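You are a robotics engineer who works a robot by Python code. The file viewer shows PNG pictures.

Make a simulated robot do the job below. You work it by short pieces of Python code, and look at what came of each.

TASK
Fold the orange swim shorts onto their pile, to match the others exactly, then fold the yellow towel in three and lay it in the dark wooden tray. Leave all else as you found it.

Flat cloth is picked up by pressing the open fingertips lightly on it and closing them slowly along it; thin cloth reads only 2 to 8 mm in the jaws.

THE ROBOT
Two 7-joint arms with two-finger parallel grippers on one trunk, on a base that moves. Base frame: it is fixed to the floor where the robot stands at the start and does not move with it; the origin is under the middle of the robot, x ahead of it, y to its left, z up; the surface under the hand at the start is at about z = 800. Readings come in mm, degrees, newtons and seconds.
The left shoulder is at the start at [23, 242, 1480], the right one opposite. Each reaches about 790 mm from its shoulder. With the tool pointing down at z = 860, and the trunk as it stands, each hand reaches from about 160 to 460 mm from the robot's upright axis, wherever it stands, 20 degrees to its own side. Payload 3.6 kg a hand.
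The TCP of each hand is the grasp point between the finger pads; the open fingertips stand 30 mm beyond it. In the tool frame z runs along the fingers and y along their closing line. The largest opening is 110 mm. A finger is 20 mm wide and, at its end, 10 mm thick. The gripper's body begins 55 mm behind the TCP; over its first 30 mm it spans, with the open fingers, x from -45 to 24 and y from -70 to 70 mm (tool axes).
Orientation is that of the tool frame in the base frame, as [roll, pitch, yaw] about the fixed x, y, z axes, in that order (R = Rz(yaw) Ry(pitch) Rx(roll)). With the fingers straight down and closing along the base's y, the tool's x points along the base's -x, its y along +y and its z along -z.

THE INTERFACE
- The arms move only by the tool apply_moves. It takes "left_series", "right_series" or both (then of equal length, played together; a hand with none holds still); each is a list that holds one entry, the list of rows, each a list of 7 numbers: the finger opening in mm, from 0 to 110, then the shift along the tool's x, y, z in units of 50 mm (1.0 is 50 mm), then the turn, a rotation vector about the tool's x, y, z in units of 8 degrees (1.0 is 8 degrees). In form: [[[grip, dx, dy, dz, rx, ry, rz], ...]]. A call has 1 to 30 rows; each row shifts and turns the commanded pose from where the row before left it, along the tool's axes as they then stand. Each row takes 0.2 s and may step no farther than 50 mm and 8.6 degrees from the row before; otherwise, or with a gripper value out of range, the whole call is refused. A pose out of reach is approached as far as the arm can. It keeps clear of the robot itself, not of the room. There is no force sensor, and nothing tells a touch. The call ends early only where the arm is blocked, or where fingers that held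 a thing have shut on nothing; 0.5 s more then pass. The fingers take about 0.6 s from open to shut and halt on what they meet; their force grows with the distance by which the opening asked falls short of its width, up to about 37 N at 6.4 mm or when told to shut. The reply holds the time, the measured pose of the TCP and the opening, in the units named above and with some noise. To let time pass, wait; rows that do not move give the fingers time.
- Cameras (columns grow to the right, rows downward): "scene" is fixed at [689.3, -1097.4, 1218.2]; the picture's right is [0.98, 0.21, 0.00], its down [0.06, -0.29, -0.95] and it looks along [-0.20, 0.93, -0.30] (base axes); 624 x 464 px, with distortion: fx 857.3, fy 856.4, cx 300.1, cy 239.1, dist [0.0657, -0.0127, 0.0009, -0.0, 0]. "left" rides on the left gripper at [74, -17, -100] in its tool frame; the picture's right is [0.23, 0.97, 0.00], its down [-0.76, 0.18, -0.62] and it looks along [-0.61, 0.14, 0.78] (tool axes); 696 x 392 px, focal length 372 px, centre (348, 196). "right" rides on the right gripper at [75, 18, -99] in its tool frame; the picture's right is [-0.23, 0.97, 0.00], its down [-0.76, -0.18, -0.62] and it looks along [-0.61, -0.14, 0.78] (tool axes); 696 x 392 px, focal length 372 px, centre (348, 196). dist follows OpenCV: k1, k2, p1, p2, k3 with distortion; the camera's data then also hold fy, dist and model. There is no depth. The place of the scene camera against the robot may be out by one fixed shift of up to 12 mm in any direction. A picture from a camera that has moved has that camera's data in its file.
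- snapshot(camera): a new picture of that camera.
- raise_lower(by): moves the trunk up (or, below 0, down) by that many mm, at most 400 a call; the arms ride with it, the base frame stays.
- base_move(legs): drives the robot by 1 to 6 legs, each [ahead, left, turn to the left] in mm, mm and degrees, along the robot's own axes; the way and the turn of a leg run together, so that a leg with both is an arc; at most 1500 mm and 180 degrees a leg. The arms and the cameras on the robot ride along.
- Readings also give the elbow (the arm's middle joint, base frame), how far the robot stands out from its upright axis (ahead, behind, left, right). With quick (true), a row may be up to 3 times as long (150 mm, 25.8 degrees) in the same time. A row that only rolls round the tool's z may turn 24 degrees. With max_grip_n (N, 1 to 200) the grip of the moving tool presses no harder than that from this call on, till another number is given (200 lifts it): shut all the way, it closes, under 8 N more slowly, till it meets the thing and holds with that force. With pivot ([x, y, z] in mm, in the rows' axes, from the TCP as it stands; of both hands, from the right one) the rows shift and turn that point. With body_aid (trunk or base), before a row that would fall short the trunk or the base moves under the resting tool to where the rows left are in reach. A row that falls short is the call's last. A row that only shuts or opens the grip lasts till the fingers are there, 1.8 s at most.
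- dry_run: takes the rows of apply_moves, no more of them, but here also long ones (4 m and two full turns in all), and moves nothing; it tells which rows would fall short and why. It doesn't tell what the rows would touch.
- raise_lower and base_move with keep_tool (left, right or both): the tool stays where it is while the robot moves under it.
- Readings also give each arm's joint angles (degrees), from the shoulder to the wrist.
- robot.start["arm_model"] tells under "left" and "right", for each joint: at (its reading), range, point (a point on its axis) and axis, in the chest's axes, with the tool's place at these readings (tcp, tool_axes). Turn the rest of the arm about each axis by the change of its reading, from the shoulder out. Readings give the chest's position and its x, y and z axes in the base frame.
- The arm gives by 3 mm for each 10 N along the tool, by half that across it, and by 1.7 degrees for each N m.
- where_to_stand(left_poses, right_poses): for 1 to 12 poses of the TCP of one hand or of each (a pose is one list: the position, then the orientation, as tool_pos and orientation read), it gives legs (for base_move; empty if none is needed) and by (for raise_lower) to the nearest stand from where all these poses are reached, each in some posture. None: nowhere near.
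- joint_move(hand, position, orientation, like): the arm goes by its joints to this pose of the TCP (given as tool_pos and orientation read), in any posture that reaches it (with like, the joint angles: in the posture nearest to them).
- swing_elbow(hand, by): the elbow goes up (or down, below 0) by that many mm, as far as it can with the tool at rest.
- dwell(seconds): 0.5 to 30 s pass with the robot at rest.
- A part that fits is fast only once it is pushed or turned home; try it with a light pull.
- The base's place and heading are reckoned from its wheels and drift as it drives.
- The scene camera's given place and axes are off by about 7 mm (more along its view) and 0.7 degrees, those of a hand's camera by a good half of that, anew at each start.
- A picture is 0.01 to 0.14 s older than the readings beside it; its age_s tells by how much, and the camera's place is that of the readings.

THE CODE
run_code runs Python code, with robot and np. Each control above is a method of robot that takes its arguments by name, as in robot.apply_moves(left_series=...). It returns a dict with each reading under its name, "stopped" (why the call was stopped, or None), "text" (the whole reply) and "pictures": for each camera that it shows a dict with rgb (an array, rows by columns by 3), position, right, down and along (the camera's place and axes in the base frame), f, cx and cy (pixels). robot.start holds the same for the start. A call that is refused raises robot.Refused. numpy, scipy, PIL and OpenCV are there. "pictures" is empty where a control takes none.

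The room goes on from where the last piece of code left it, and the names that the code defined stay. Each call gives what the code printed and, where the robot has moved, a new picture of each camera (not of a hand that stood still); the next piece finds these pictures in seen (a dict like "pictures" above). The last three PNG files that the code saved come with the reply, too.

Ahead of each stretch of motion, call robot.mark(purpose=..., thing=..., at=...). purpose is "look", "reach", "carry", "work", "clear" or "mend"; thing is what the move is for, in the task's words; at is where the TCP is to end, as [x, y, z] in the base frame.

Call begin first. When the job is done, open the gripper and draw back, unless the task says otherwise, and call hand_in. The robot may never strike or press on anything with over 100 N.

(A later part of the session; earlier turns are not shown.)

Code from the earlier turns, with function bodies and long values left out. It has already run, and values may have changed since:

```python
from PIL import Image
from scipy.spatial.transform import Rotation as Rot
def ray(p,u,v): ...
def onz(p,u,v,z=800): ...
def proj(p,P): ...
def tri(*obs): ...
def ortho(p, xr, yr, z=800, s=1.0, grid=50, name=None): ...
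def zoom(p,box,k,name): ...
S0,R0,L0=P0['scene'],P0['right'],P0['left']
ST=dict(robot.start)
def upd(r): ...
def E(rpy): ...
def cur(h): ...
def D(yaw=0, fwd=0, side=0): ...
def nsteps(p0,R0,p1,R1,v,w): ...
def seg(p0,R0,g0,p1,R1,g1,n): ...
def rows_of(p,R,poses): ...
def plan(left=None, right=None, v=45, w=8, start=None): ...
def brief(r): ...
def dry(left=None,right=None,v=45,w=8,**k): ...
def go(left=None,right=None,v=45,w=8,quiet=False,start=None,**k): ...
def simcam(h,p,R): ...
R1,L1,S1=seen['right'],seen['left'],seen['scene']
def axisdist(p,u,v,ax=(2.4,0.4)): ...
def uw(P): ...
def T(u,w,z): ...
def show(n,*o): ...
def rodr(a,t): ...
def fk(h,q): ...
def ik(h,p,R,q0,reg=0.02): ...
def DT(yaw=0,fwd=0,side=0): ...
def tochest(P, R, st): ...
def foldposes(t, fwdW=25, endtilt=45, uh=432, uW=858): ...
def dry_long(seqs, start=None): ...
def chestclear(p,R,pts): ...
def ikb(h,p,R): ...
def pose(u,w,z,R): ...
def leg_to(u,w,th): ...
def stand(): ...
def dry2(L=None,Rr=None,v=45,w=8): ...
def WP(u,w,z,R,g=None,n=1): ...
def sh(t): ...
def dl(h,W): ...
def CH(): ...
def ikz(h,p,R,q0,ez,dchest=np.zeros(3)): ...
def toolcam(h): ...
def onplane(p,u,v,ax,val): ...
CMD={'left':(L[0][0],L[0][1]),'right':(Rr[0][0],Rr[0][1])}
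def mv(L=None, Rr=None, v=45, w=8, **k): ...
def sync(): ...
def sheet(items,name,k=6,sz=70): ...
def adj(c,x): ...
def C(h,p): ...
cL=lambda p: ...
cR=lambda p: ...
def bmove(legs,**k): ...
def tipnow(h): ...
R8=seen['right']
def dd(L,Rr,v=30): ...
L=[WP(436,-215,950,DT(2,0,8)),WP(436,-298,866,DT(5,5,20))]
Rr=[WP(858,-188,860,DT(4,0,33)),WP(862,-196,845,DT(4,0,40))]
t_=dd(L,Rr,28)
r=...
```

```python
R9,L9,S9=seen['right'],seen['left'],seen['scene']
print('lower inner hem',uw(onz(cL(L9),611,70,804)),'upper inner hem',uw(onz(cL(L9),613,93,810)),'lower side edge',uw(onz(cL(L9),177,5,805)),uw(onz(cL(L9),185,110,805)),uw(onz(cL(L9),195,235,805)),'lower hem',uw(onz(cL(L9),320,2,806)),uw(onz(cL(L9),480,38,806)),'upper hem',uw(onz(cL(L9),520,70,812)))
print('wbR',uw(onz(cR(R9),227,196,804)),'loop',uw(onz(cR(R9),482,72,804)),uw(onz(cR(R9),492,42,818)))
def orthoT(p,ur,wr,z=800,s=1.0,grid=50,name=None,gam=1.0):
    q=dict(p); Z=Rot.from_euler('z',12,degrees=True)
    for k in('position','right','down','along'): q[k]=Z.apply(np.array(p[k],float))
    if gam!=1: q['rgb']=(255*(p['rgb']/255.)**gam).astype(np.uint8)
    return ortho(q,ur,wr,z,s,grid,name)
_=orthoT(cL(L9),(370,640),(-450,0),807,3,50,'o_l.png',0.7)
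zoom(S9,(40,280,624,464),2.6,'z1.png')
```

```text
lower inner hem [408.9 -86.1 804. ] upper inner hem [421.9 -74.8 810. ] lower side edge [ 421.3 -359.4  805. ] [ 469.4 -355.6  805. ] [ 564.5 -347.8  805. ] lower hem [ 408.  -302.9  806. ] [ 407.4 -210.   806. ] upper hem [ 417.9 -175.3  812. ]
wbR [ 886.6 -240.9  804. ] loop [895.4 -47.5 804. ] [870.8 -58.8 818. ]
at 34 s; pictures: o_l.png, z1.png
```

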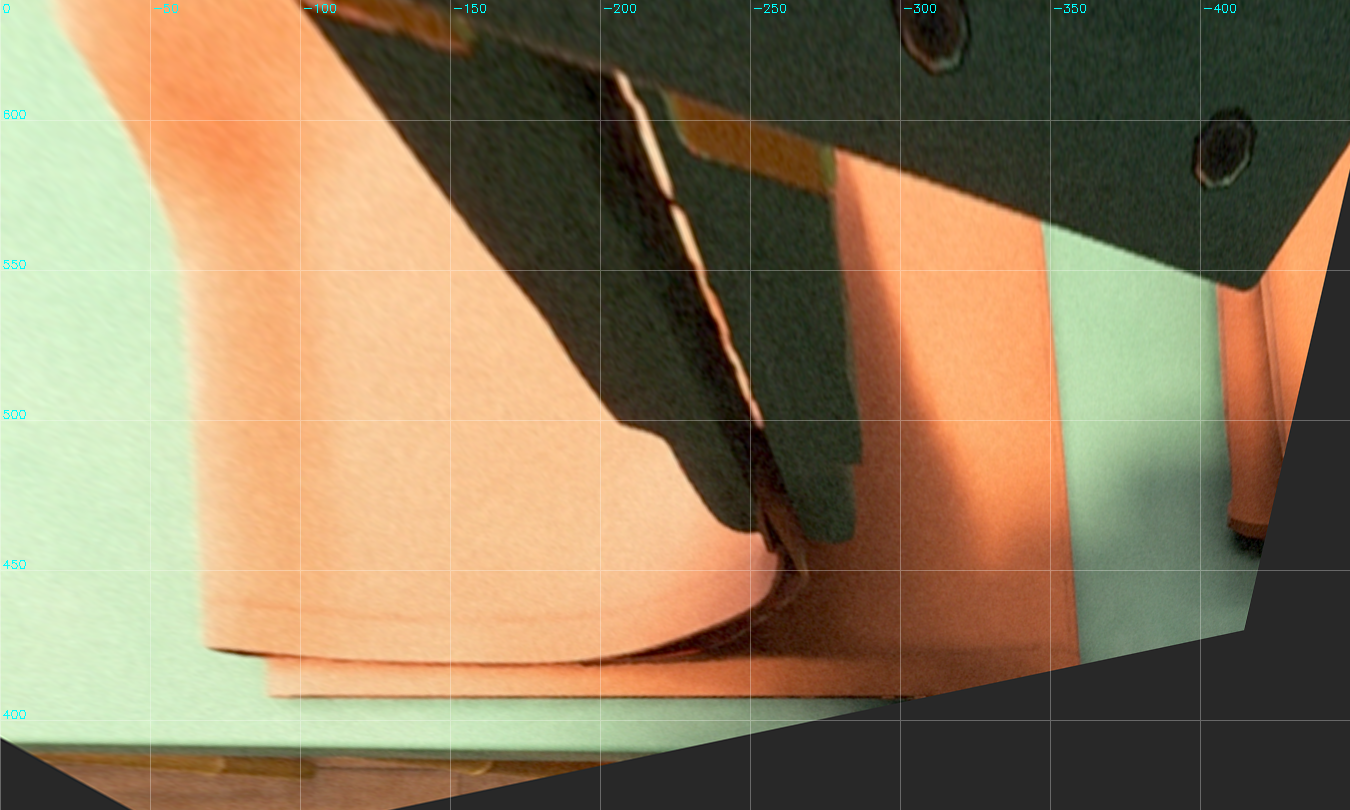

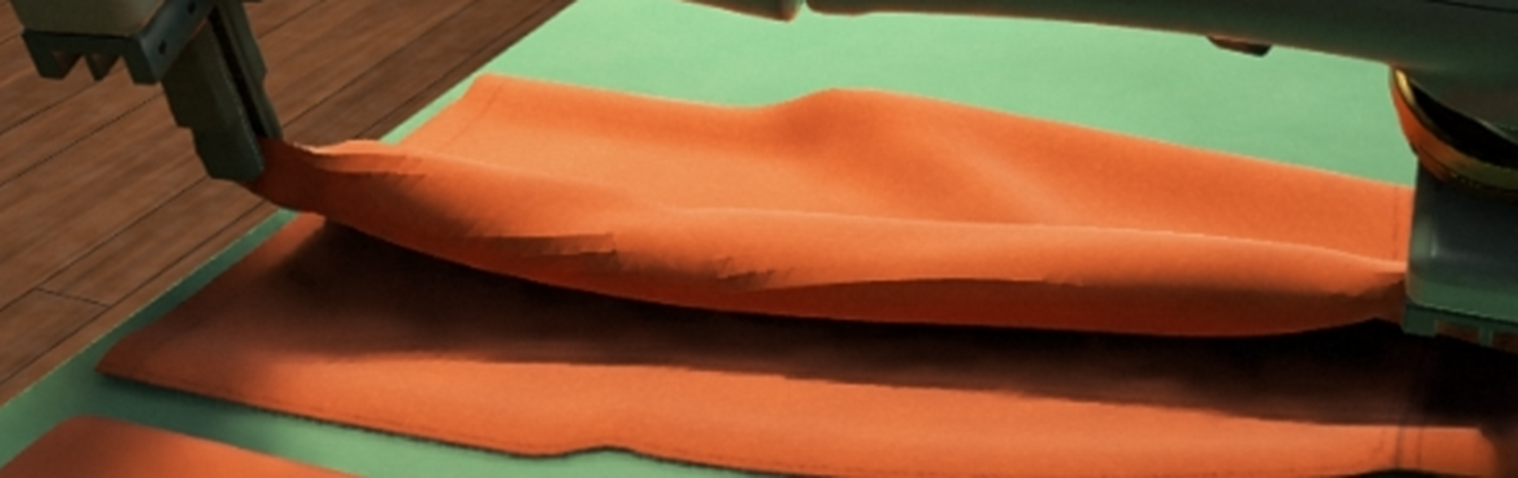

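```python
L=[WP(429,-321,826,DT(6,8,29))]; Rr=[WP(861,-203,826,DT(4,0,45))]
t_=dd(L,Rr,15); print(t_)
if 'every row' in t_: r=mv(L,Rr,v=15)
```

```text
4 every row is in reach
t 35.5 stopped None
  left tip uw [ 428.8 -321.9  825.8] err [-0.4 -0.8 -0.2] 0.3 gap 4.9 elbow [ 327. -167. 1106.] q [  84.  -23. -115.   97.  108. -127.  128.]
  right tip uw [ 860.8 -202.8  825.9] err [-0.2  0.3 -0. ] 0.2 gap 8.4 elbow [ 589. -402. 1034.] q [ 67.  -2.  68.  48. 139. 103. 143.]
at 36 s; pictures: scene, right, left
```

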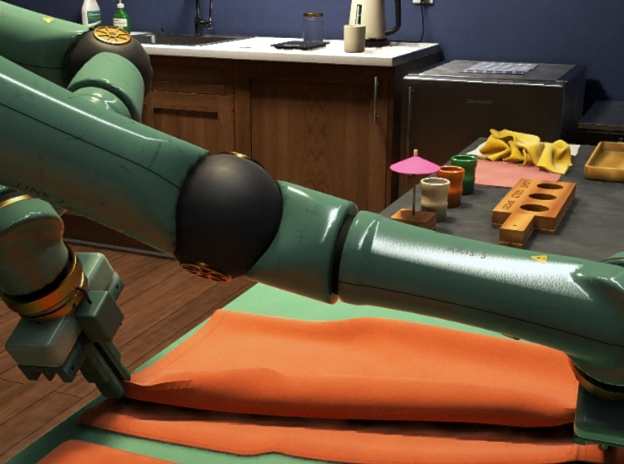

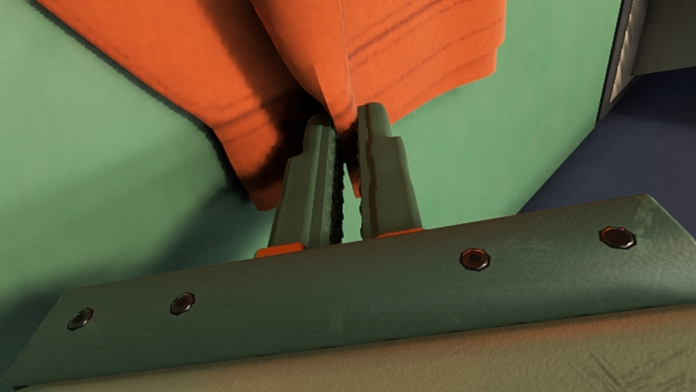

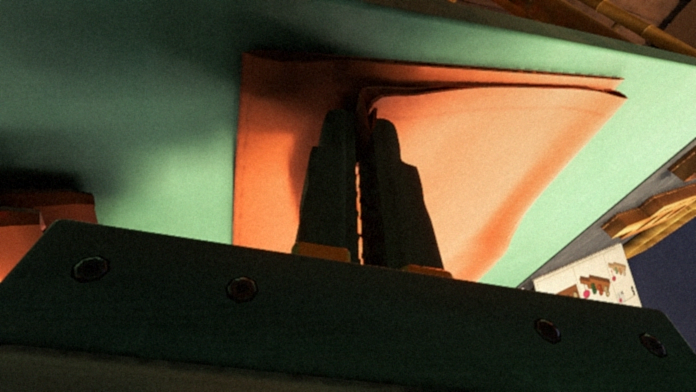

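```python
L=[WP(429,-328,834,DT(6,8,29),46,3),WP(430,-358,880,DT(6,5,22),56,3)]; Rr=[WP(861,-208,840,DT(4,0,45),46,3),WP(850,-250,885,DT(4,0,35),56,3)]
t_=dd(L,Rr,30); print(t_)
if 'every row' in t_:
    robot.mark(purpose='clear',thing='orange swim shorts',at=list(T(430,-368,908).round()))
    r=mv(L,Rr,v=30)
c1=cR(R1); c0=cR(R0)
print('top: near right',uw(onz(c1,229,60,822)),'near left',uw(onz(c0,82,33,824)),'wb R',uw(onz(c1,350.5,202.5,828)),'wb L',uw(onz(c1,465.8,175,828)),'hem corner',uw(onz(c1,280.5,182.5,818)),'hem',uw(onz(c1,323,170.5,818)))
print('low: hem corner',uw(onz(c1,266,177.5,805)),'near left',uw(onz(c0,112,43,810)),'wb L',uw(onz(c0,207,257,812)))
```

```text
6 left hand would fall short: row 4, 5, 6 (row 4: the arm would meet the robot's body; short by 17.0 mm and 2.0 degrees; the last pose is in reach with the trunk moved by 50.0 mm)
top: near right [ 475.6 -696.9  822. ] near left [ 454.6 -419.5  824. ] wb R [ 732.1 -586.8  828. ] wb L [ 718.9 -398.7  828. ] hem corner [ 676.1 -692.1  818. ] hem [ 669.1 -617.9  818. ]
low: hem corner [ 668.7 -717.5  805. ] near left [ 466.5 -408.1  810. ] wb L [ 725.6 -395.7  812. ]
at 36 s; pictures: scene
```

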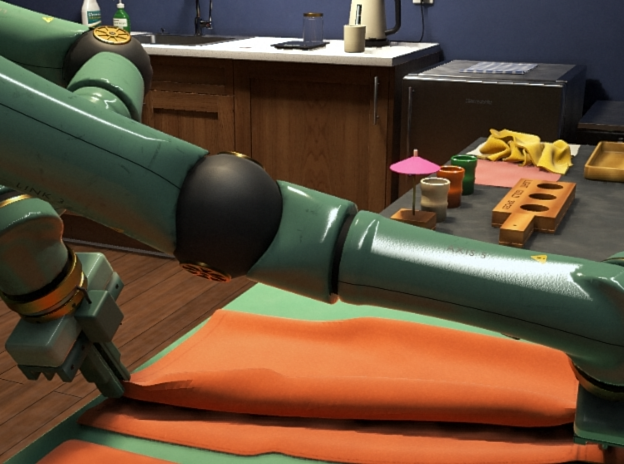

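```python
L=[WP(430,-325,834,DT(6,6,27),46,3),WP(440,-335,890,DT(2,0,8),56,3)]; Rr=[WP(861,-208,840,DT(4,0,45),46,3),WP(850,-250,885,DT(4,0,35),56,3)]
t_=dd(L,Rr,30); print(t_)
if 'every row' in t_:
    robot.mark(purpose='clear',thing='orange swim shorts',at=list(T(440,-339,920).round()))
    r=mv(L,Rr,v=30)
```

```text
6 left hand would fall short: row 4, 5, 6 (row 4: the arm would meet the robot's body; short by 11.0 mm and 4.0 degrees; another posture of the arm reaches the last pose)
at 36 s; pictures: scene
```

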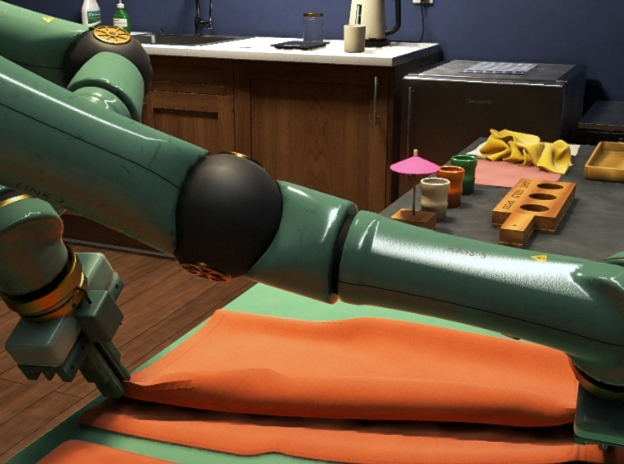

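```python
Rr=[WP(861,-208,840,DT(4,0,45),46,3),WP(850,-250,885,DT(4,0,35),56,3)]
for a,b in(((430,-325,832,DT(6,4,22)),(440,-325,885,DT(2,-4,5))),((430,-326,828,DT(6,2,20)),(440,-335,880,DT(0,-6,0))),((430,-326,828,DT(6,2,18)),(440,-330,885,DT(0,-10,0))),((430,-323,828,DT(6,6,25)),(436,-310,880,DT(4,2,12)))):
    L=[WP(*a,46,3),WP(*b,56,3)]; print(dd(L,Rr,30)[:200])
```

```text
6 every row is in reach
6 every row is in reach
6 every row is in reach
6 every row is in reach
at 36 s; pictures: scene
```

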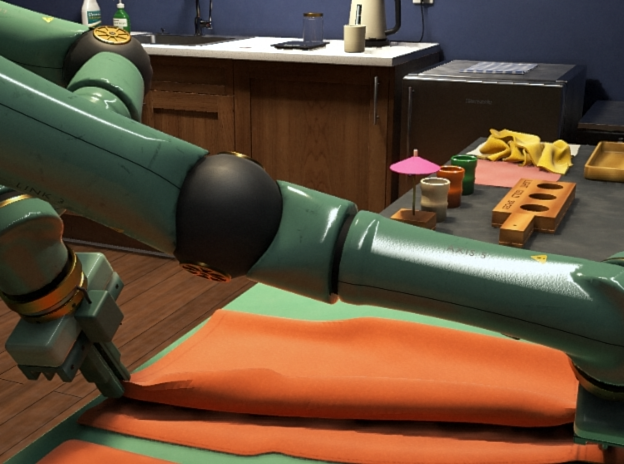

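```python
L=[WP(430,-328,830,DT(6,2,20),50,3),WP(440,-335,882,DT(0,-6,0),56,3)]
t_=dd(L,Rr,30); print(t_)
if 'every row' in t_:
    robot.mark(purpose='clear',thing='orange swim shorts',at=list(T(443,-335,912).round()))
    r=mv(L,Rr,v=30)
```

```text
6 every row is in reach
t 37.6 stopped None
  left tip uw [ 439.5 -335.5  883.2] err [-0.5 -0.4  1.2] 0.1 gap 57.0 elbow [ 292. -102. 1089.] q [  80.   -9.  -91.   98.  118. -120.  101.]
  right tip uw [ 849.5 -249.8  884.6] err [-0.5  0.2 -0.4] 0.1 gap 56.4 elbow [ 572. -390. 1026.] q [ 64.  -5.  55.  69. 123. 129. 136.]
at 38 s; pictures: scene, right, left
```

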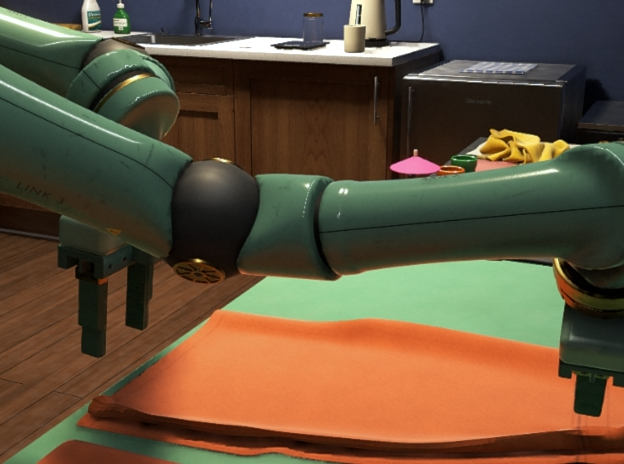

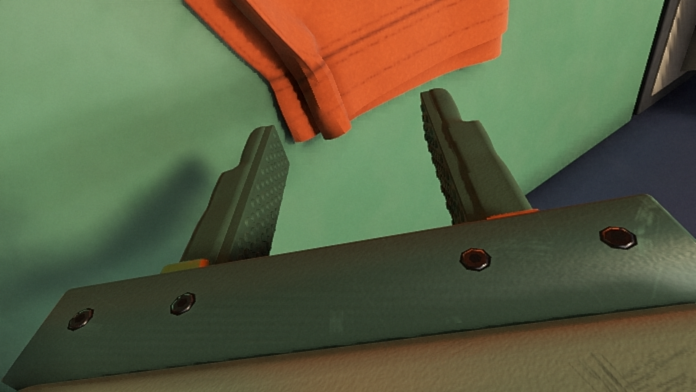

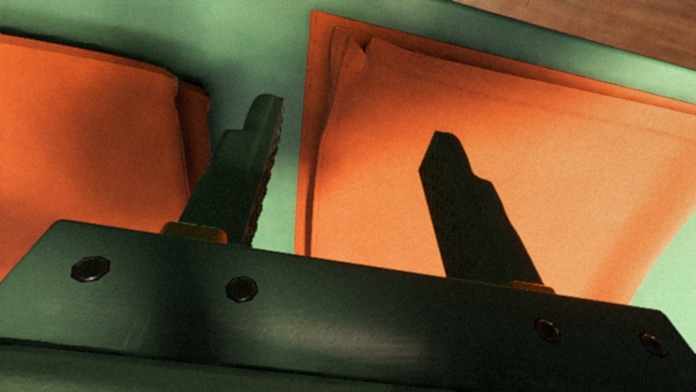

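```python
def snap(c):
    r=robot.snapshot(camera=c); return r['pictures'][c]
def zg(p,box,k,name,gam=0.7):
    a=(255*(p['rgb']/255.)**gam).astype(np.uint8); im=Image.fromarray(a).crop(box); im.resize((int(im.width*k),int(im.height*k)),Image.LANCZOS).save(name)
S10,R10,L10=snap('scene'),snap('right'),snap('left')
zg(S10,(40,300,624,464),2.7,'z1.png'); zg(R10,(170,0,520,180),4,'z2.png'); zg(L10,(150,0,500,260),4,'z3.png')
```

```text
at 38 s; pictures: z1.png, z2.png, z3.png
```

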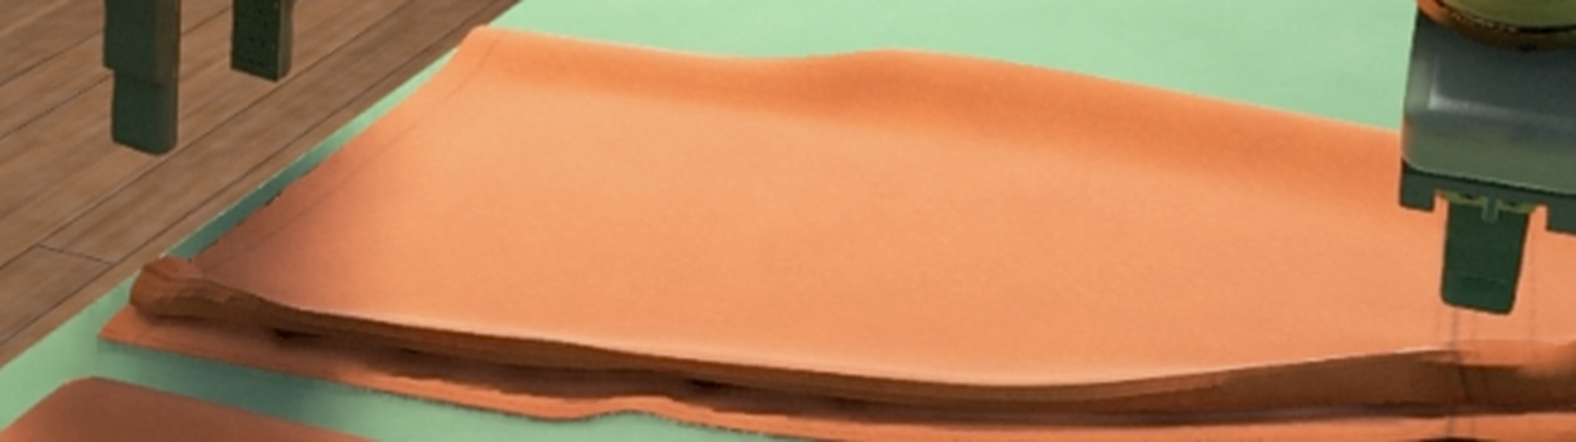

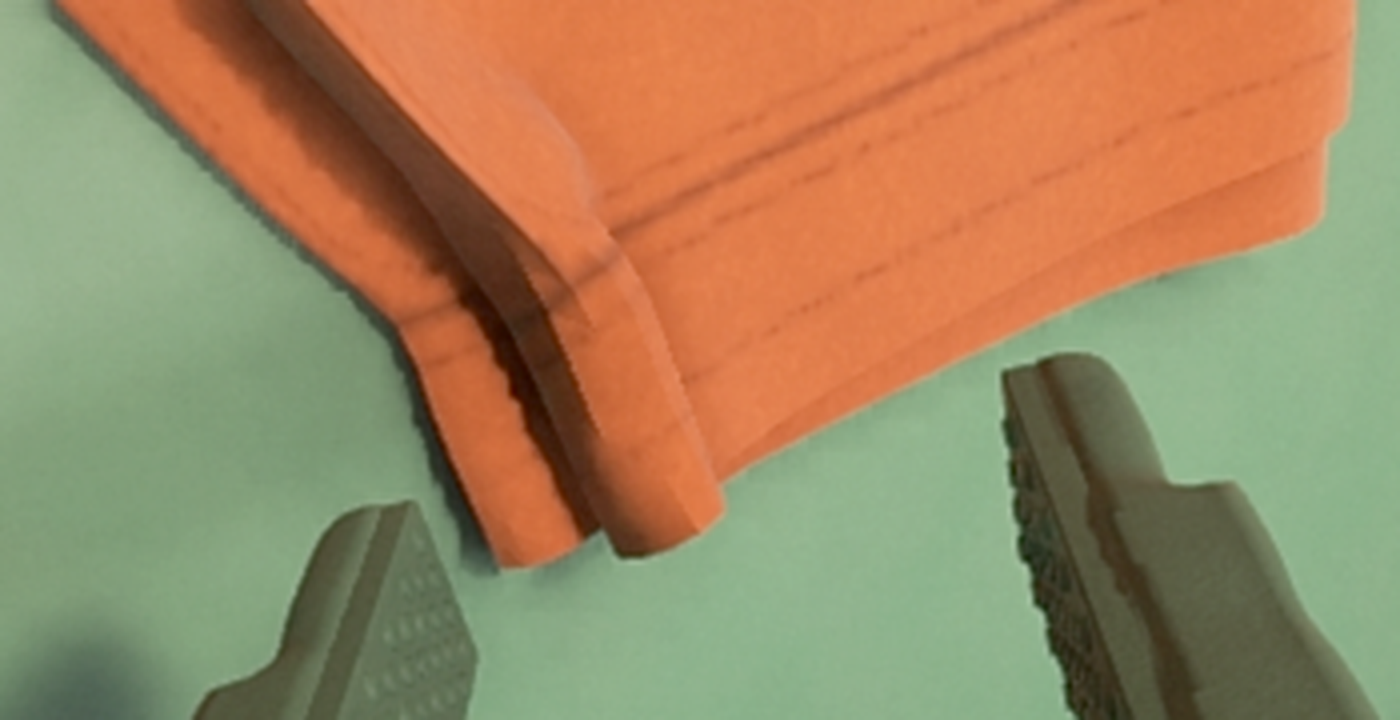

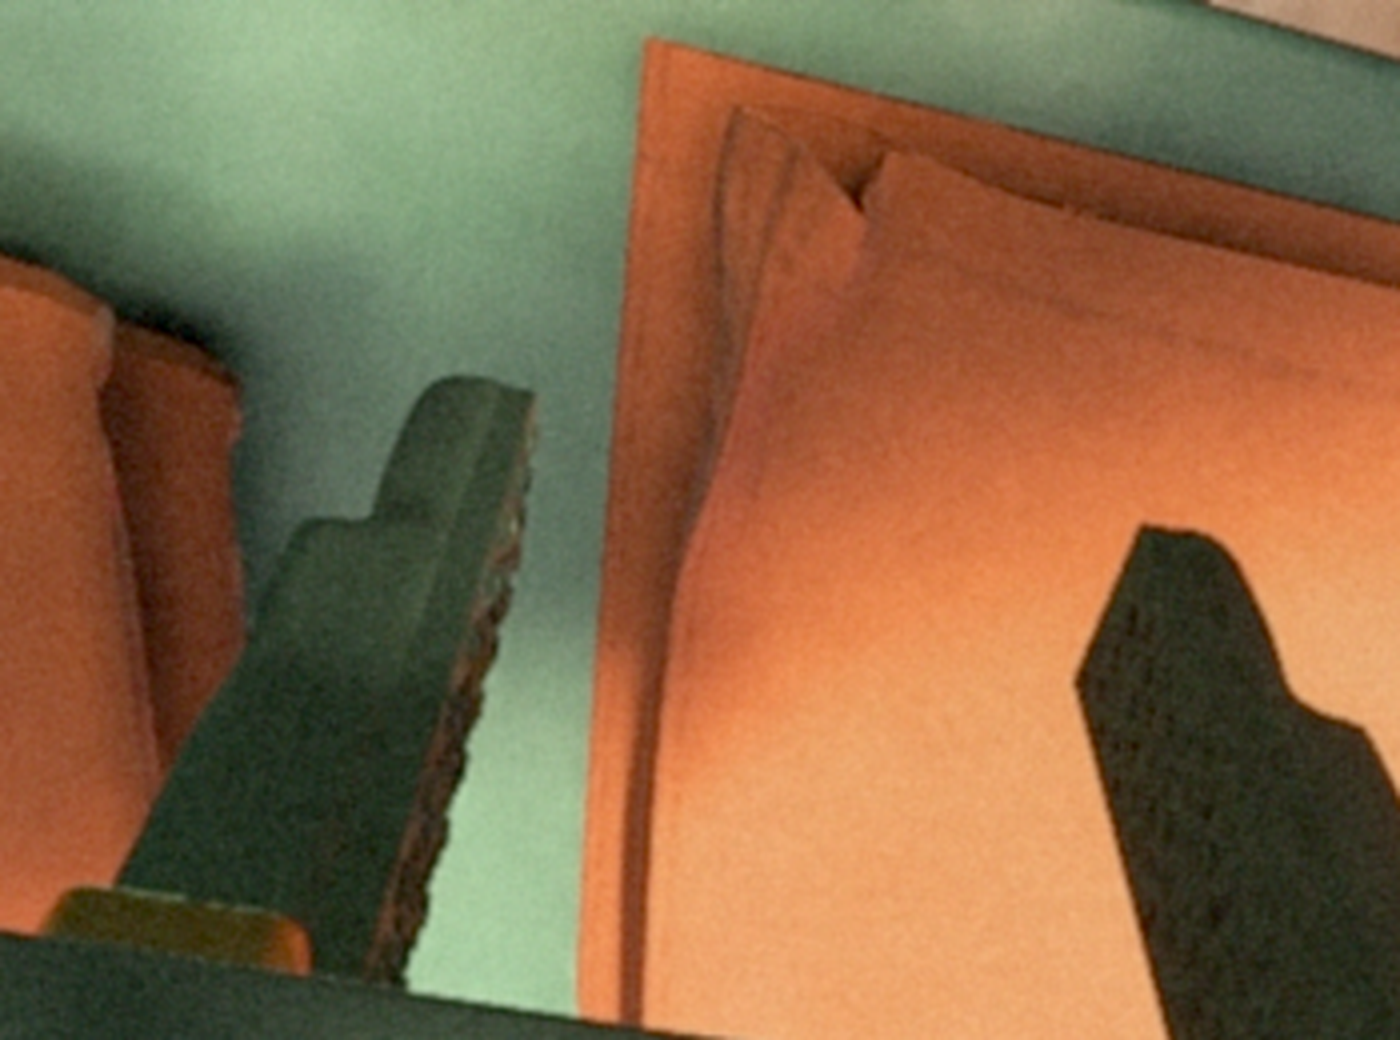

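```python
a,b=cL(L10),cR(R10)
print('hem low corner',uw(onz(a,312,10,804)),'curl in',uw(onz(a,366,52,818)),uw(onz(a,352,75,818)),'curl out',uw(onz(a,334,27,820)),'valley',uw(onz(a,372,38,810)),'edge',uw(onz(a,316,170,818)),uw(onz(a,312,250,818)),'low edge',uw(onz(a,296,250,804)))
print('wb low corner',uw(onz(b,295,142,804)),'curl in',uw(onz(b,351,128,824)),uw(onz(b,323,60,824)),'curl out',uw(onz(b,325,138,815)),'fold',uw(onz(b,500,55,804)),uw(onz(b,507,28,818)))
show('hem curl',(a,349,35),(S10,102,395)); show('hem low',(a,312,10),(S10,77,425))
```

```text
hem low corner [ 409.4 -362.2  804. ] curl in [ 420.6 -331.7  818. ] [ 433.3 -336.   818. ] curl out [ 412.4 -349.9  820. ] valley [ 414.7 -329.4  810. ] edge [ 493.1 -344.4  818. ] [ 556.4 -335.9  818. ] low edge [ 571.1 -346.3  804. ]
wb low corner [ 885.7 -243.2  804. ] curl in [ 882.6 -213.7  824. ] [ 839.  -222.7  824. ] curl out [ 886.1 -227.9  815. ] fold [892.4 -50.7 804. ] [866.9 -63.4 818. ]
hem curl [ 340.6 -416.3  827.8] [8.9, 8.9] uw [ 419.7 -336.4  827.8]
hem low [ 328.5 -437.   807.9] [4.3, 4.3] uw [ 412.2 -359.2  807.9]
at 38 s; pictures: none, as the robot has not moved
```

```python
for RRs in (DT(5,10,0),DT(10,12,0),DT(8,15,0)):
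    RLs=DT(3,-3,0)
    L=[WP(426,-310,850,RLs,12,4),WP(425,-310,807,RLs,12,3),WP(426,-335,807,RLs,60,7)]
    Rr=[WP(868,-191,850,RRs,12,4),WP(868,-191,807,RRs,12,3),WP(870,-216,807,RRs,60,7)]
    t_=dd(L,Rr,30); print(t_[:300])
    if 'every row' in t_: break
if 'every row' in t_:
    robot.mark(purpose='work',thing='orange swim shorts',at=list(T(427,-335,837).round()))
    r=mv(L[:2],Rr[:2],v=30)
```

```text
15 right hand would fall short: row 5, 6, 7, 8 (row 5: joint 7 at its end (1 is at the shoulder); short by 8.0 mm and 3.0 degrees; another posture of the arm reaches the last pose)
15 right hand would fall short: row 6, 7, 8 (row 6: joint 7 at its end (1 is at the shoulder); short by 8.0 mm and 0.0 degrees; another posture of the arm reaches the last pose)
15 right hand would fall short: row 6, 7, 8 (row 6: joint 7 at its end (1 is at the shoulder); short by 13.0 mm and 0.0 degrees; another posture of the arm reaches the last pose)
at 38 s; pictures: scene
```

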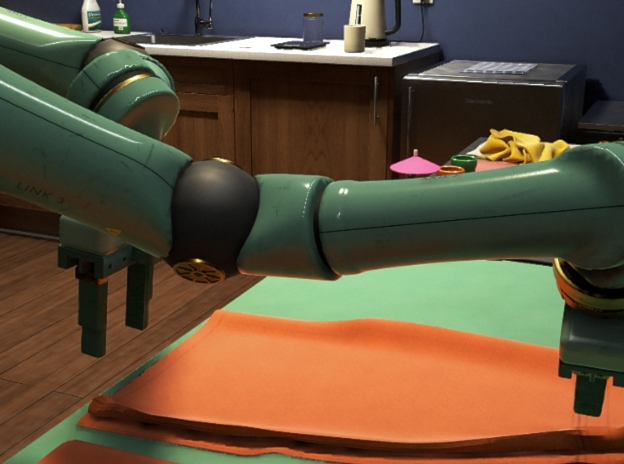

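```python
for yw,fw in ((18,18),(24,20),(28,22)):
    RRs=DT(yw,fw,0); RLs=DT(3,-3,0); z_=806+10*np.sin(np.radians(fw)); du=25*np.sin(np.radians(yw))
    L=[WP(426,-310,850,RLs,12,4),WP(425,-310,807,RLs,12,3),WP(426,-335,807,RLs,60,7)]
    Rr=[WP(862,-189,850,RRs,12,4),WP(862,-189,z_,RRs,12,3),WP(862+du,-214,z_,RRs,62,7)]
    t_=dd(L,Rr,30); print(yw,t_[:300])
    if 'every row' in t_: break
if 'every row' in t_:
    robot.mark(purpose='work',thing='orange swim shorts',at=list(T(427,-335,837).round()))
    r=mv(L[:2],Rr[:2],v=30)
```

```text
18 15 every row is in reach
t 39.7 stopped None
  left tip uw [ 424.2 -310.6  807.3] err [-0.8 -0.6  0.3] 0.1 gap 11.9 elbow [ 251.  -88. 1031.] q [  69.   -2.  -94.  100.  101. -115.   96.]
  right tip uw [ 862.4 -189.   808.9] err [ 0.4 -0.1 -0.2] 0.1 gap 12.4 elbow [ 553. -364. 1041.] q [ 66. -10.  42.  42. 112.  86. 166.]
at 40 s; pictures: scene, right, left
```

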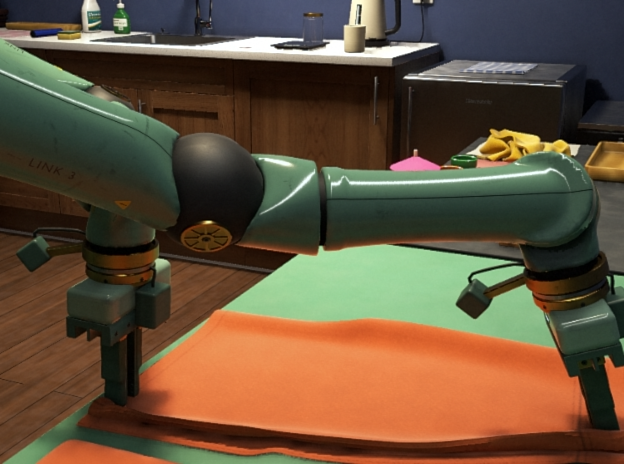

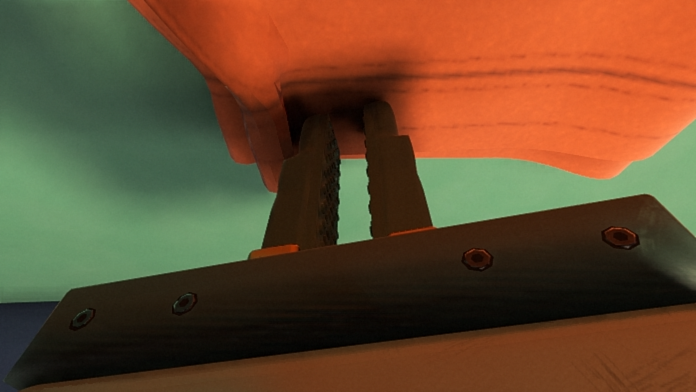

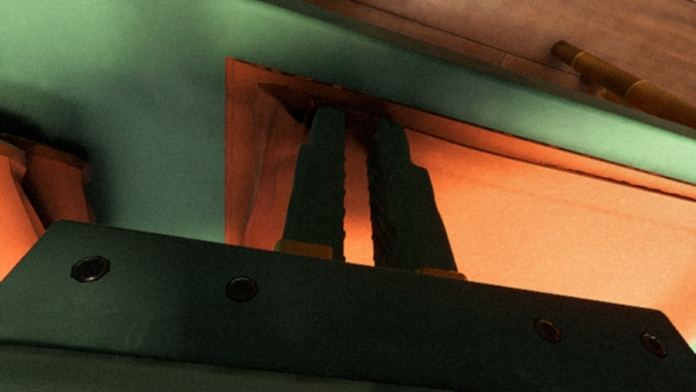

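```python
L=[WP(425,-311,805.5,RLs,15,1),WP(426,-335,805.5,RLs,60,7),WP(428,-335,850,RLs,60,3)]
Rr=[WP(862,-190,806.5,RRs,15,1),WP(868,-214,806.5,RRs,62,7),WP(855,-220,852,RRs,62,3)]
r=mv(L,Rr,v=30)
```

```text
t 42.5 stopped None
  left tip uw [ 427.1 -335.7  849.6] err [-0.8 -0.8 -0.4] 0.2 gap 60.5 elbow [ 272. -100. 1052.] q [  72.   -6.  -92.  102.  109. -121.  104.]
  right tip uw [ 854.8 -219.9  851.9] err [-0.2  0.1 -0.1] 0.2 gap 61.8 elbow [ 530. -362. 1021.] q [ 62. -13.  37.  62. 110. 102. 151.]
at 43 s; pictures: scene, right, left
```

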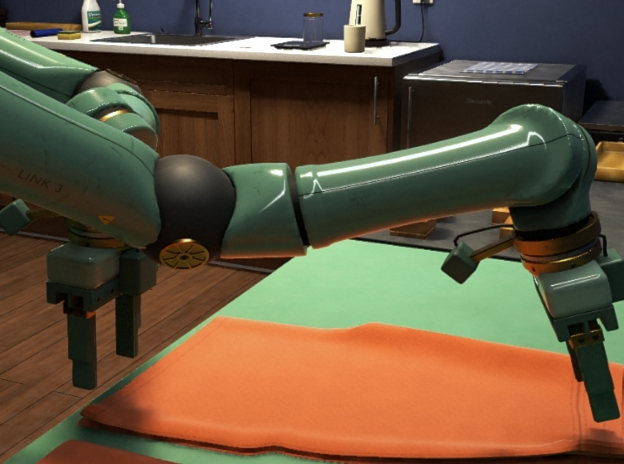

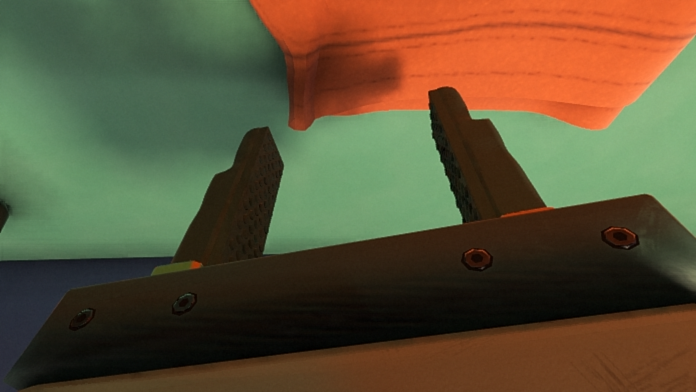

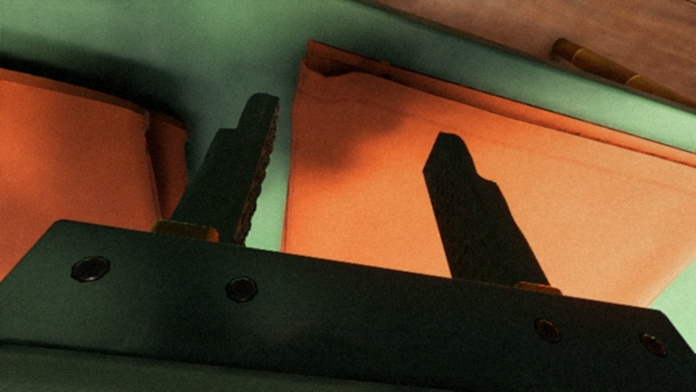

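```python
R11,L11,S11=seen['right'],seen['left'],seen['scene']
a,b=cL(L11),cR(R11)
print('hem low',uw(onz(a,309,40,804)),'hem up',uw(onz(a,302,62,812)),'wb R',uw(onz(b,295,128,812)),'wb fold',uw(onz(b,600,129,804)),'wb mid',uw(onz(b,400,110,810)))
def RP(x,y,z,R,g=None,n=1):
    X,Y,hd=ST['robot x, y, heading']; Z=Rot.from_euler('z',hd,degrees=True); R=Z*R
    return (np.array([X,Y,0])+Z.apply([x,y,z])-R.apply([0,0,30]),R,g,n)
def dl2(L,Rr):
    ser={h+'_series':[rows_of(*cur(h),[(np.array(x[0],float),x[1],40) for x in W])] for h,W in(('left',L),('right',Rr)) if W}
    return sh(robot.dry_run(**ser)['text'])
def seq(sg):
    y=110*sg; yw=-90*sg
    def Rt(t): return Rot.from_euler('y',-t,degrees=True)*D(yw)
    return [RP(490,y,930,Rt(0)),RP(490,y,803,Rt(0)),RP(490,y,1100,Rt(0)),RP(560,y,1090,Rt(20)),RP(690,y,1070,Rt(35)),RP(620,y,1000,Rt(40)),RP(490,y,845,Rt(55)),RP(440,y,890,Rt(45))]
print(dl2(seq(1),seq(-1)))
```

```text
hem low [ 408.8 -361.1  804. ] hem up [ 416.6 -361.9  812. ] wb R [ 894.3 -243.2  812. ] wb fold [899.1 -56.8 804. ] wb mid [ 881.7 -188.1  810. ]
right hand would fall short: row 3, 4 (row 3: joint 5, 6 at its end (1 is at the shoulder); short by 162.0 mm and 0.0 degrees; the last pose is in reach with the trunk moved by 250.0 mm)
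at 43 s; pictures: scene
```

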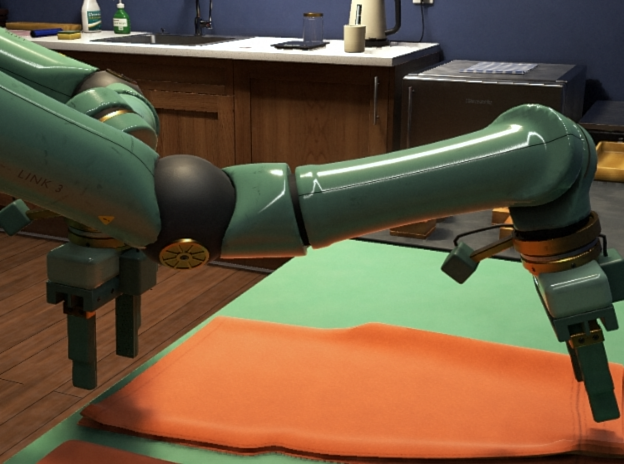

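```python
def Rt(sg,t,yw=0): return Rot.from_euler('z',yw,degrees=True)*Rot.from_euler('y',-t,degrees=True)*D(-90*sg)
for tt in(25,35,45):
  def seq(sg):
    y=110*sg
    return [RP(490,y,930,Rt(sg,0)),RP(490,y,803,Rt(sg,0)),RP(500,y,930,Rt(sg,0)),RP(560,y,1020,Rt(sg,tt*.6)),RP(640,y,1100,Rt(sg,tt)),RP(690,y,1070,Rt(sg,tt)),RP(620,y,1000,Rt(sg,45)),RP(470,y,845,Rt(sg,55)),RP(420,y,880,Rt(sg,50))]
  print(tt,dl2(seq(1),seq(-1)))
```

```text
25 left hand would fall short: row 1 (row 1: the arm would meet the other arm; short by 293.0 mm and 45.0 degrees; another posture of the arm reaches the last pose)
35 left hand would fall short: row 1 (row 1: the arm would meet the other arm; short by 293.0 mm and 45.0 degrees; another posture of the arm reaches the last pose)
45 left hand would fall short: row 1 (row 1: the arm would meet the other arm; short by 293.0 mm and 45.0 degrees; another posture of the arm reaches the last pose)
at 43 s; pictures: scene
```

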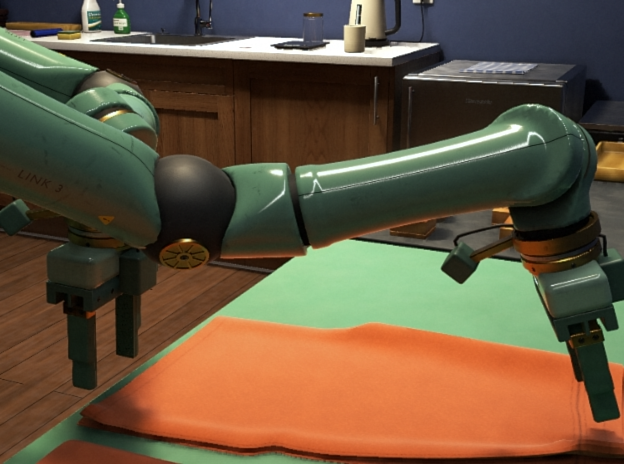

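```python
for tt in(25,35,45):
  def seq(sg):
    y=110*sg
    via=RP(400,40,915,D(-65)) if sg>0 else RP(600,-300,920,D(10,8))
    return [via,RP(490,y,930,Rt(sg,0)),RP(490,y,803,Rt(sg,0)),RP(500,y,930,Rt(sg,0)),RP(560,y,1020,Rt(sg,tt*.6)),RP(640,y,1100,Rt(sg,tt)),RP(690,y,1070,Rt(sg,tt)),RP(620,y,1000,Rt(sg,45)),RP(470,y,845,Rt(sg,55)),RP(420,y,880,Rt(sg,50))]
  print(tt,dl2(seq(1),seq(-1)))
```

```text
25 every row is in reach
35 every row is in reach
45 every row is in reach
at 43 s; pictures: scene
```

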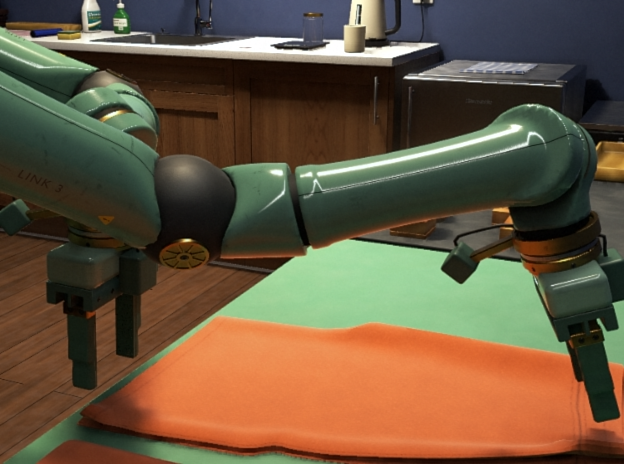

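```python
L=[RP(400,40,915,D(-65),70),RP(490,110,930,Rt(1,0),76)]; Rr=[RP(600,-300,920,D(10,8),70),RP(490,-110,930,Rt(-1,0),76)]
rows,_=plan(L,Rr,45,8.4,CMD); r=robot.dry_run(**{h+'_series':[x] for h,x in rows.items()}); print(len(rows['left']),r['text'])
if 'every row' in r['text']:
    robot.mark(purpose='reach',thing='orange swim shorts',at=list(T(613,-82,833).round()))
    r=mv(L,Rr,v=45,w=8.4)
    if not r['stopped'] and min(ST['left_elbow'][2],ST['right_elbow'][2])>900:
        print(leg_to(123,-190,0)); r=bmove([leg_to(123,-190,0)])
```

```text
15 right hand would fall short: row 9, 10, 11, 12, 13, 14, 15 (row 9: joint 2, 6 at its end (1 is at the shoulder); short by 6.0 mm and 2.0 degrees; another posture of the arm reaches the last pose; with body_aid the robot looks for a place from which the rows are in reach)
at 43 s; pictures: scene
```

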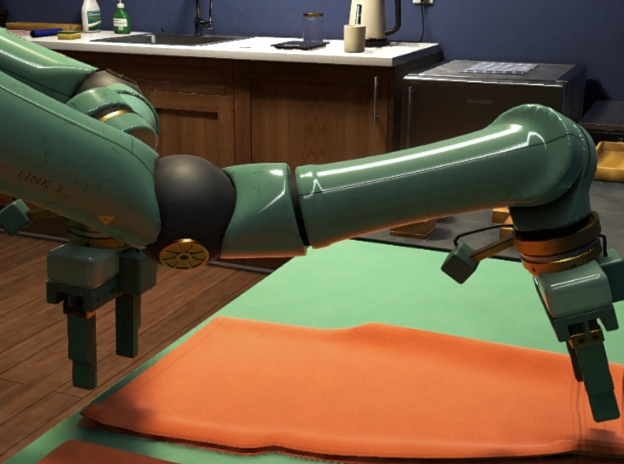

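```python
wl=RP(490,110,950,Rt(1,0)); wr=RP(490,-110,950,Rt(-1,0))
ql,e,el=ikz('left',wl[0],wl[1],np.array(ST['left_joint angles']),1150); print(ql.round(),e,el)
sols=[]
for s_ in (ql,ql*[1,1,1,1,1,1,-1],ql*[1,1,1,1,-1,-1,1],ql*[1,1,1,1,-1,-1,-1],ql*[1,1,1,1,-1,1,1]):
    q,e,el=ikz('right',wr[0],wr[1],s_,1150); print(q.round(),round(e,1),el); sols.append((e,q))
via=RP(600,-300,950,D(0,20)); qv,e,el=ikz('right',via[0],via[1],np.array(ST['right_joint angles']),1000); print('via',qv.round(),e,el)
c,Cx=CH()
for t in np.linspace(0,1,9):
    p,R,pts,_=fk('right',qv+(sols[0][1]-qv)*t); print(uw(Cx@(p+30*R[:,2])+c),uw(Cx@pts[3]+c))
```

```text
[  90.   28.  -82.   98.  122. -116.   17.] 0.0004101035792032017 [ 144.1   35.1 1150. ]
[  90.   29.  -82.   98.  122. -116.   17.] 0.0 [ 677.2 -467.9 1150. ]
[  90.   29.  -82.   98.  122. -116.   17.] 0.0 [ 677.2 -467.9 1150. ]
[  90.   29.  -82.   98. -135.  116.  120.] 0.0 [ 677.2 -467.9 1150. ]
[  90.   29.  -82.   98. -135.  116.  120.] 0.0 [ 677.2 -467.9 1150. ]
[  95.  -17. -143.    2. -164. -139.  -19.] 119.5 [ 513.2 -302.6 1148.7]
via [ 56. -14.  27.  93.  98. 143.  95.] 0.0005714418754391757 [ 509.5 -367.2 1000. ]
[ 795.4 -246.   950. ] [ 509.5 -367.2 1000. ]
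[ 890.9 -267.7 1089.9] [ 538.3 -369.9 1018.3]
[ 899.2 -245.1 1285.5] [ 564.5 -375.1 1037.7]
[ 793.2 -180.2 1446.1] [ 588.2 -383.  1057.5]
[ 619.6  -97.9 1489.4] [ 609.9 -393.7 1077.4]
[ 466.8  -37.4 1395.4] [ 629.6 -407.4 1096.8]
[ 407.4  -32.8 1217.3] [ 647.4 -424.3 1115.5]
[ 458.4  -93.3 1045. ] [ 663.4 -444.5 1133.3]
[ 581.7 -195.3  950. ] [ 677.2 -467.9 1150. ]
at 43 s; pictures: none, as the robot has not moved
```

```python
L=[RP(400,40,920,D(-65),70),RP(490,115,950,Rt(1,0),76)]; Rr=[RP(640,-310,915,D(-15,20),70),RP(600,-280,960,D(0,30),76)]
t_=dd(L,Rr,45); print(t_)
if 'every row' in t_:
    robot.mark(purpose='reach',thing='orange swim shorts',at=list(T(613,-82,833).round()))
    r=mv(L,Rr)
    wr=RP(490,-115,950,Rt(-1,0))
    try:
        r=upd(robot.joint_move(hand='right',position=[float(x) for x in wr[0]],orientation=[float(x) for x in wr[1].as_euler('xyz',degrees=True)],like=[float(x) for x in sols[0][1]])); brief(r); CMD['right']=(wr[0],wr[1])
    except robot.Refused as e: print('refused',e)
```

```text
9 every row is in reach
t 44.8 stopped None
  left tip uw [417.3 -41.3 949.5] err [-0.8 -0.4 -0.5] 0.4 gap 74.5 elbow [ 146.   20. 1091.] q [  77.   26.  -64.   98.  125. -138.   28.]
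  right tip uw [ 780.4 -231.1  959.8] err [-0.5  1.  -0.2] 0.1 gap 75.9 elbow [ 495. -393.  967.] q [ 48. -12.  19. 103. 113. 137. 107.]
t 50.0 stopped None
  left [400.2, -127.4, 979.1] [-179.8, -0.1, 124.7] gap 74.5 elbow [147.9, -11.2, 1090.1] q [76.6, 25.5, -64.2, 98.1, 124.8, -138.2, 27.9]
  right [531.3, -316.3, 980.0] [180.0, 0.0, -55.3] gap 75.9 elbow [566.1, -603.1, 1154.8] q [91.4, 30.1, -83.8, 98.7, 122.4, -114.6, 16.1]
  base [62.6, -499.7, 34.6] chest [105.7, -469.2, 1189.4] travel [-303.0, 460.0] out [550.0, 300.0, 420.0, 440.0]
at 50 s; pictures: scene, right, left
```

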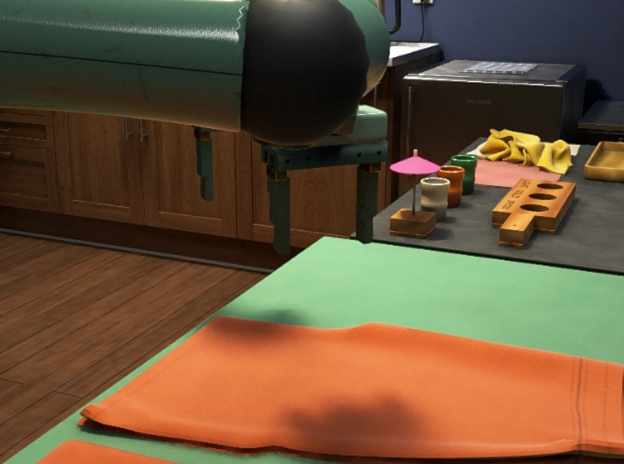

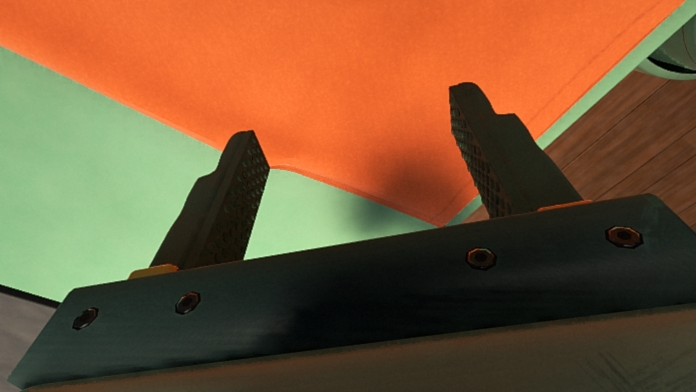

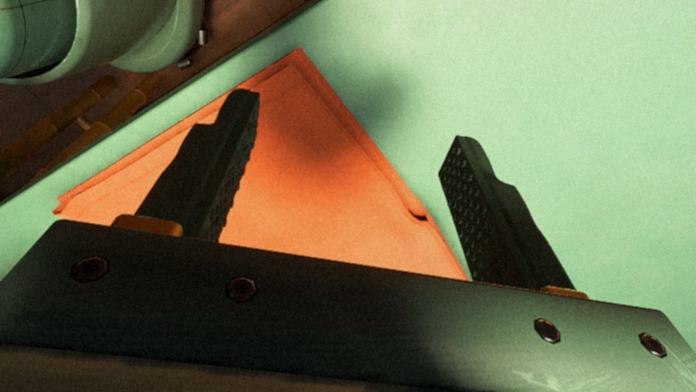

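```python
R12,L12,S12=seen['right'],seen['left'],seen['scene']
print('inner hem',uw(onz(cL(L12),299,47,804)),'outer hem',uw(onz(cL(L12),55,211,810)),'crotch',uw(onz(cL(L12),427,215,815)))
r=bmove([leg_to(123,-190,0)])
```

```text
inner hem [407.6 -80.  804. ] outer hem [ 413.4 -366.   810. ] crotch [590.8 -61.6 815. ]
  left tip uw [616.6 -79.1 949.1] [-179.8, -0.1, 77.7] gap 74.5 elbow [ 477.  161. 1090.] q [  77.   26.  -64.   98.  125. -138.   28.]
  right tip uw [ 615.6 -308.7  950.1] [179.9, 0.0, -102.3] gap 75.9 elbow [ 480. -565. 1155.] q [  91.   30.  -84.   99.  122. -115.   16.]
t 52.8 stopped None stand (array([ 129.4, -185.6]), -0.40000000000000036) chest [136.1, -223.1, 1189.3] [550.0, 310.0, 420.0, 440.0]
at 53 s; pictures: scene, right, left
```

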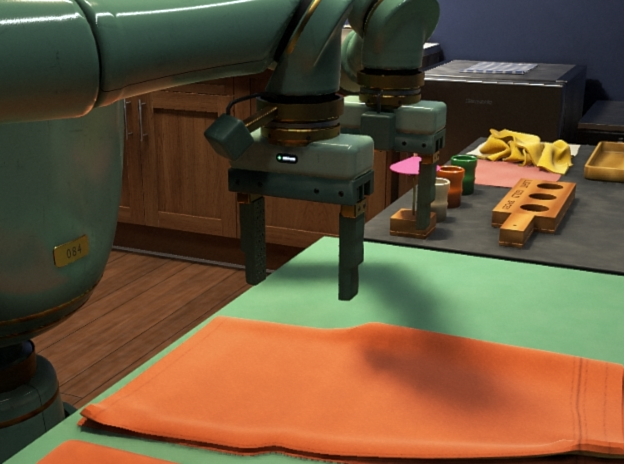

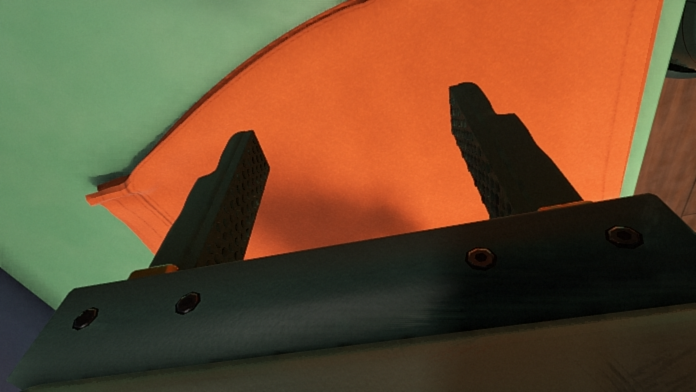

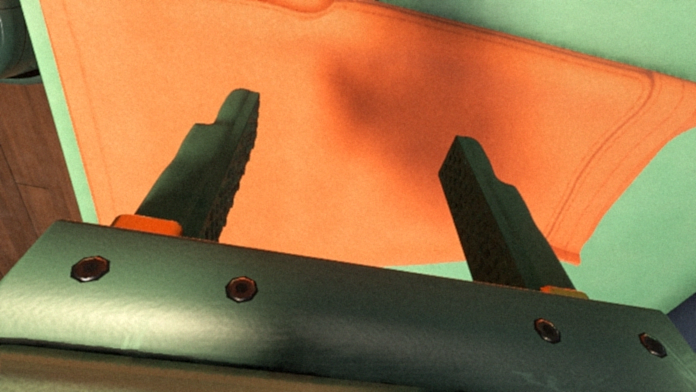

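```python
R13,L13,S13=seen['right'],seen['left'],seen['scene']
A1=orthoT(cL(L13),(380,930),(-420,0),807,2,50,None); A2=orthoT(cR(R13),(380,930),(-420,0),807,2,50,None)
Image.fromarray(np.hstack([A1,A2])).save('o_l.png')
```

```text
at 53 s; pictures: o_l.png
```

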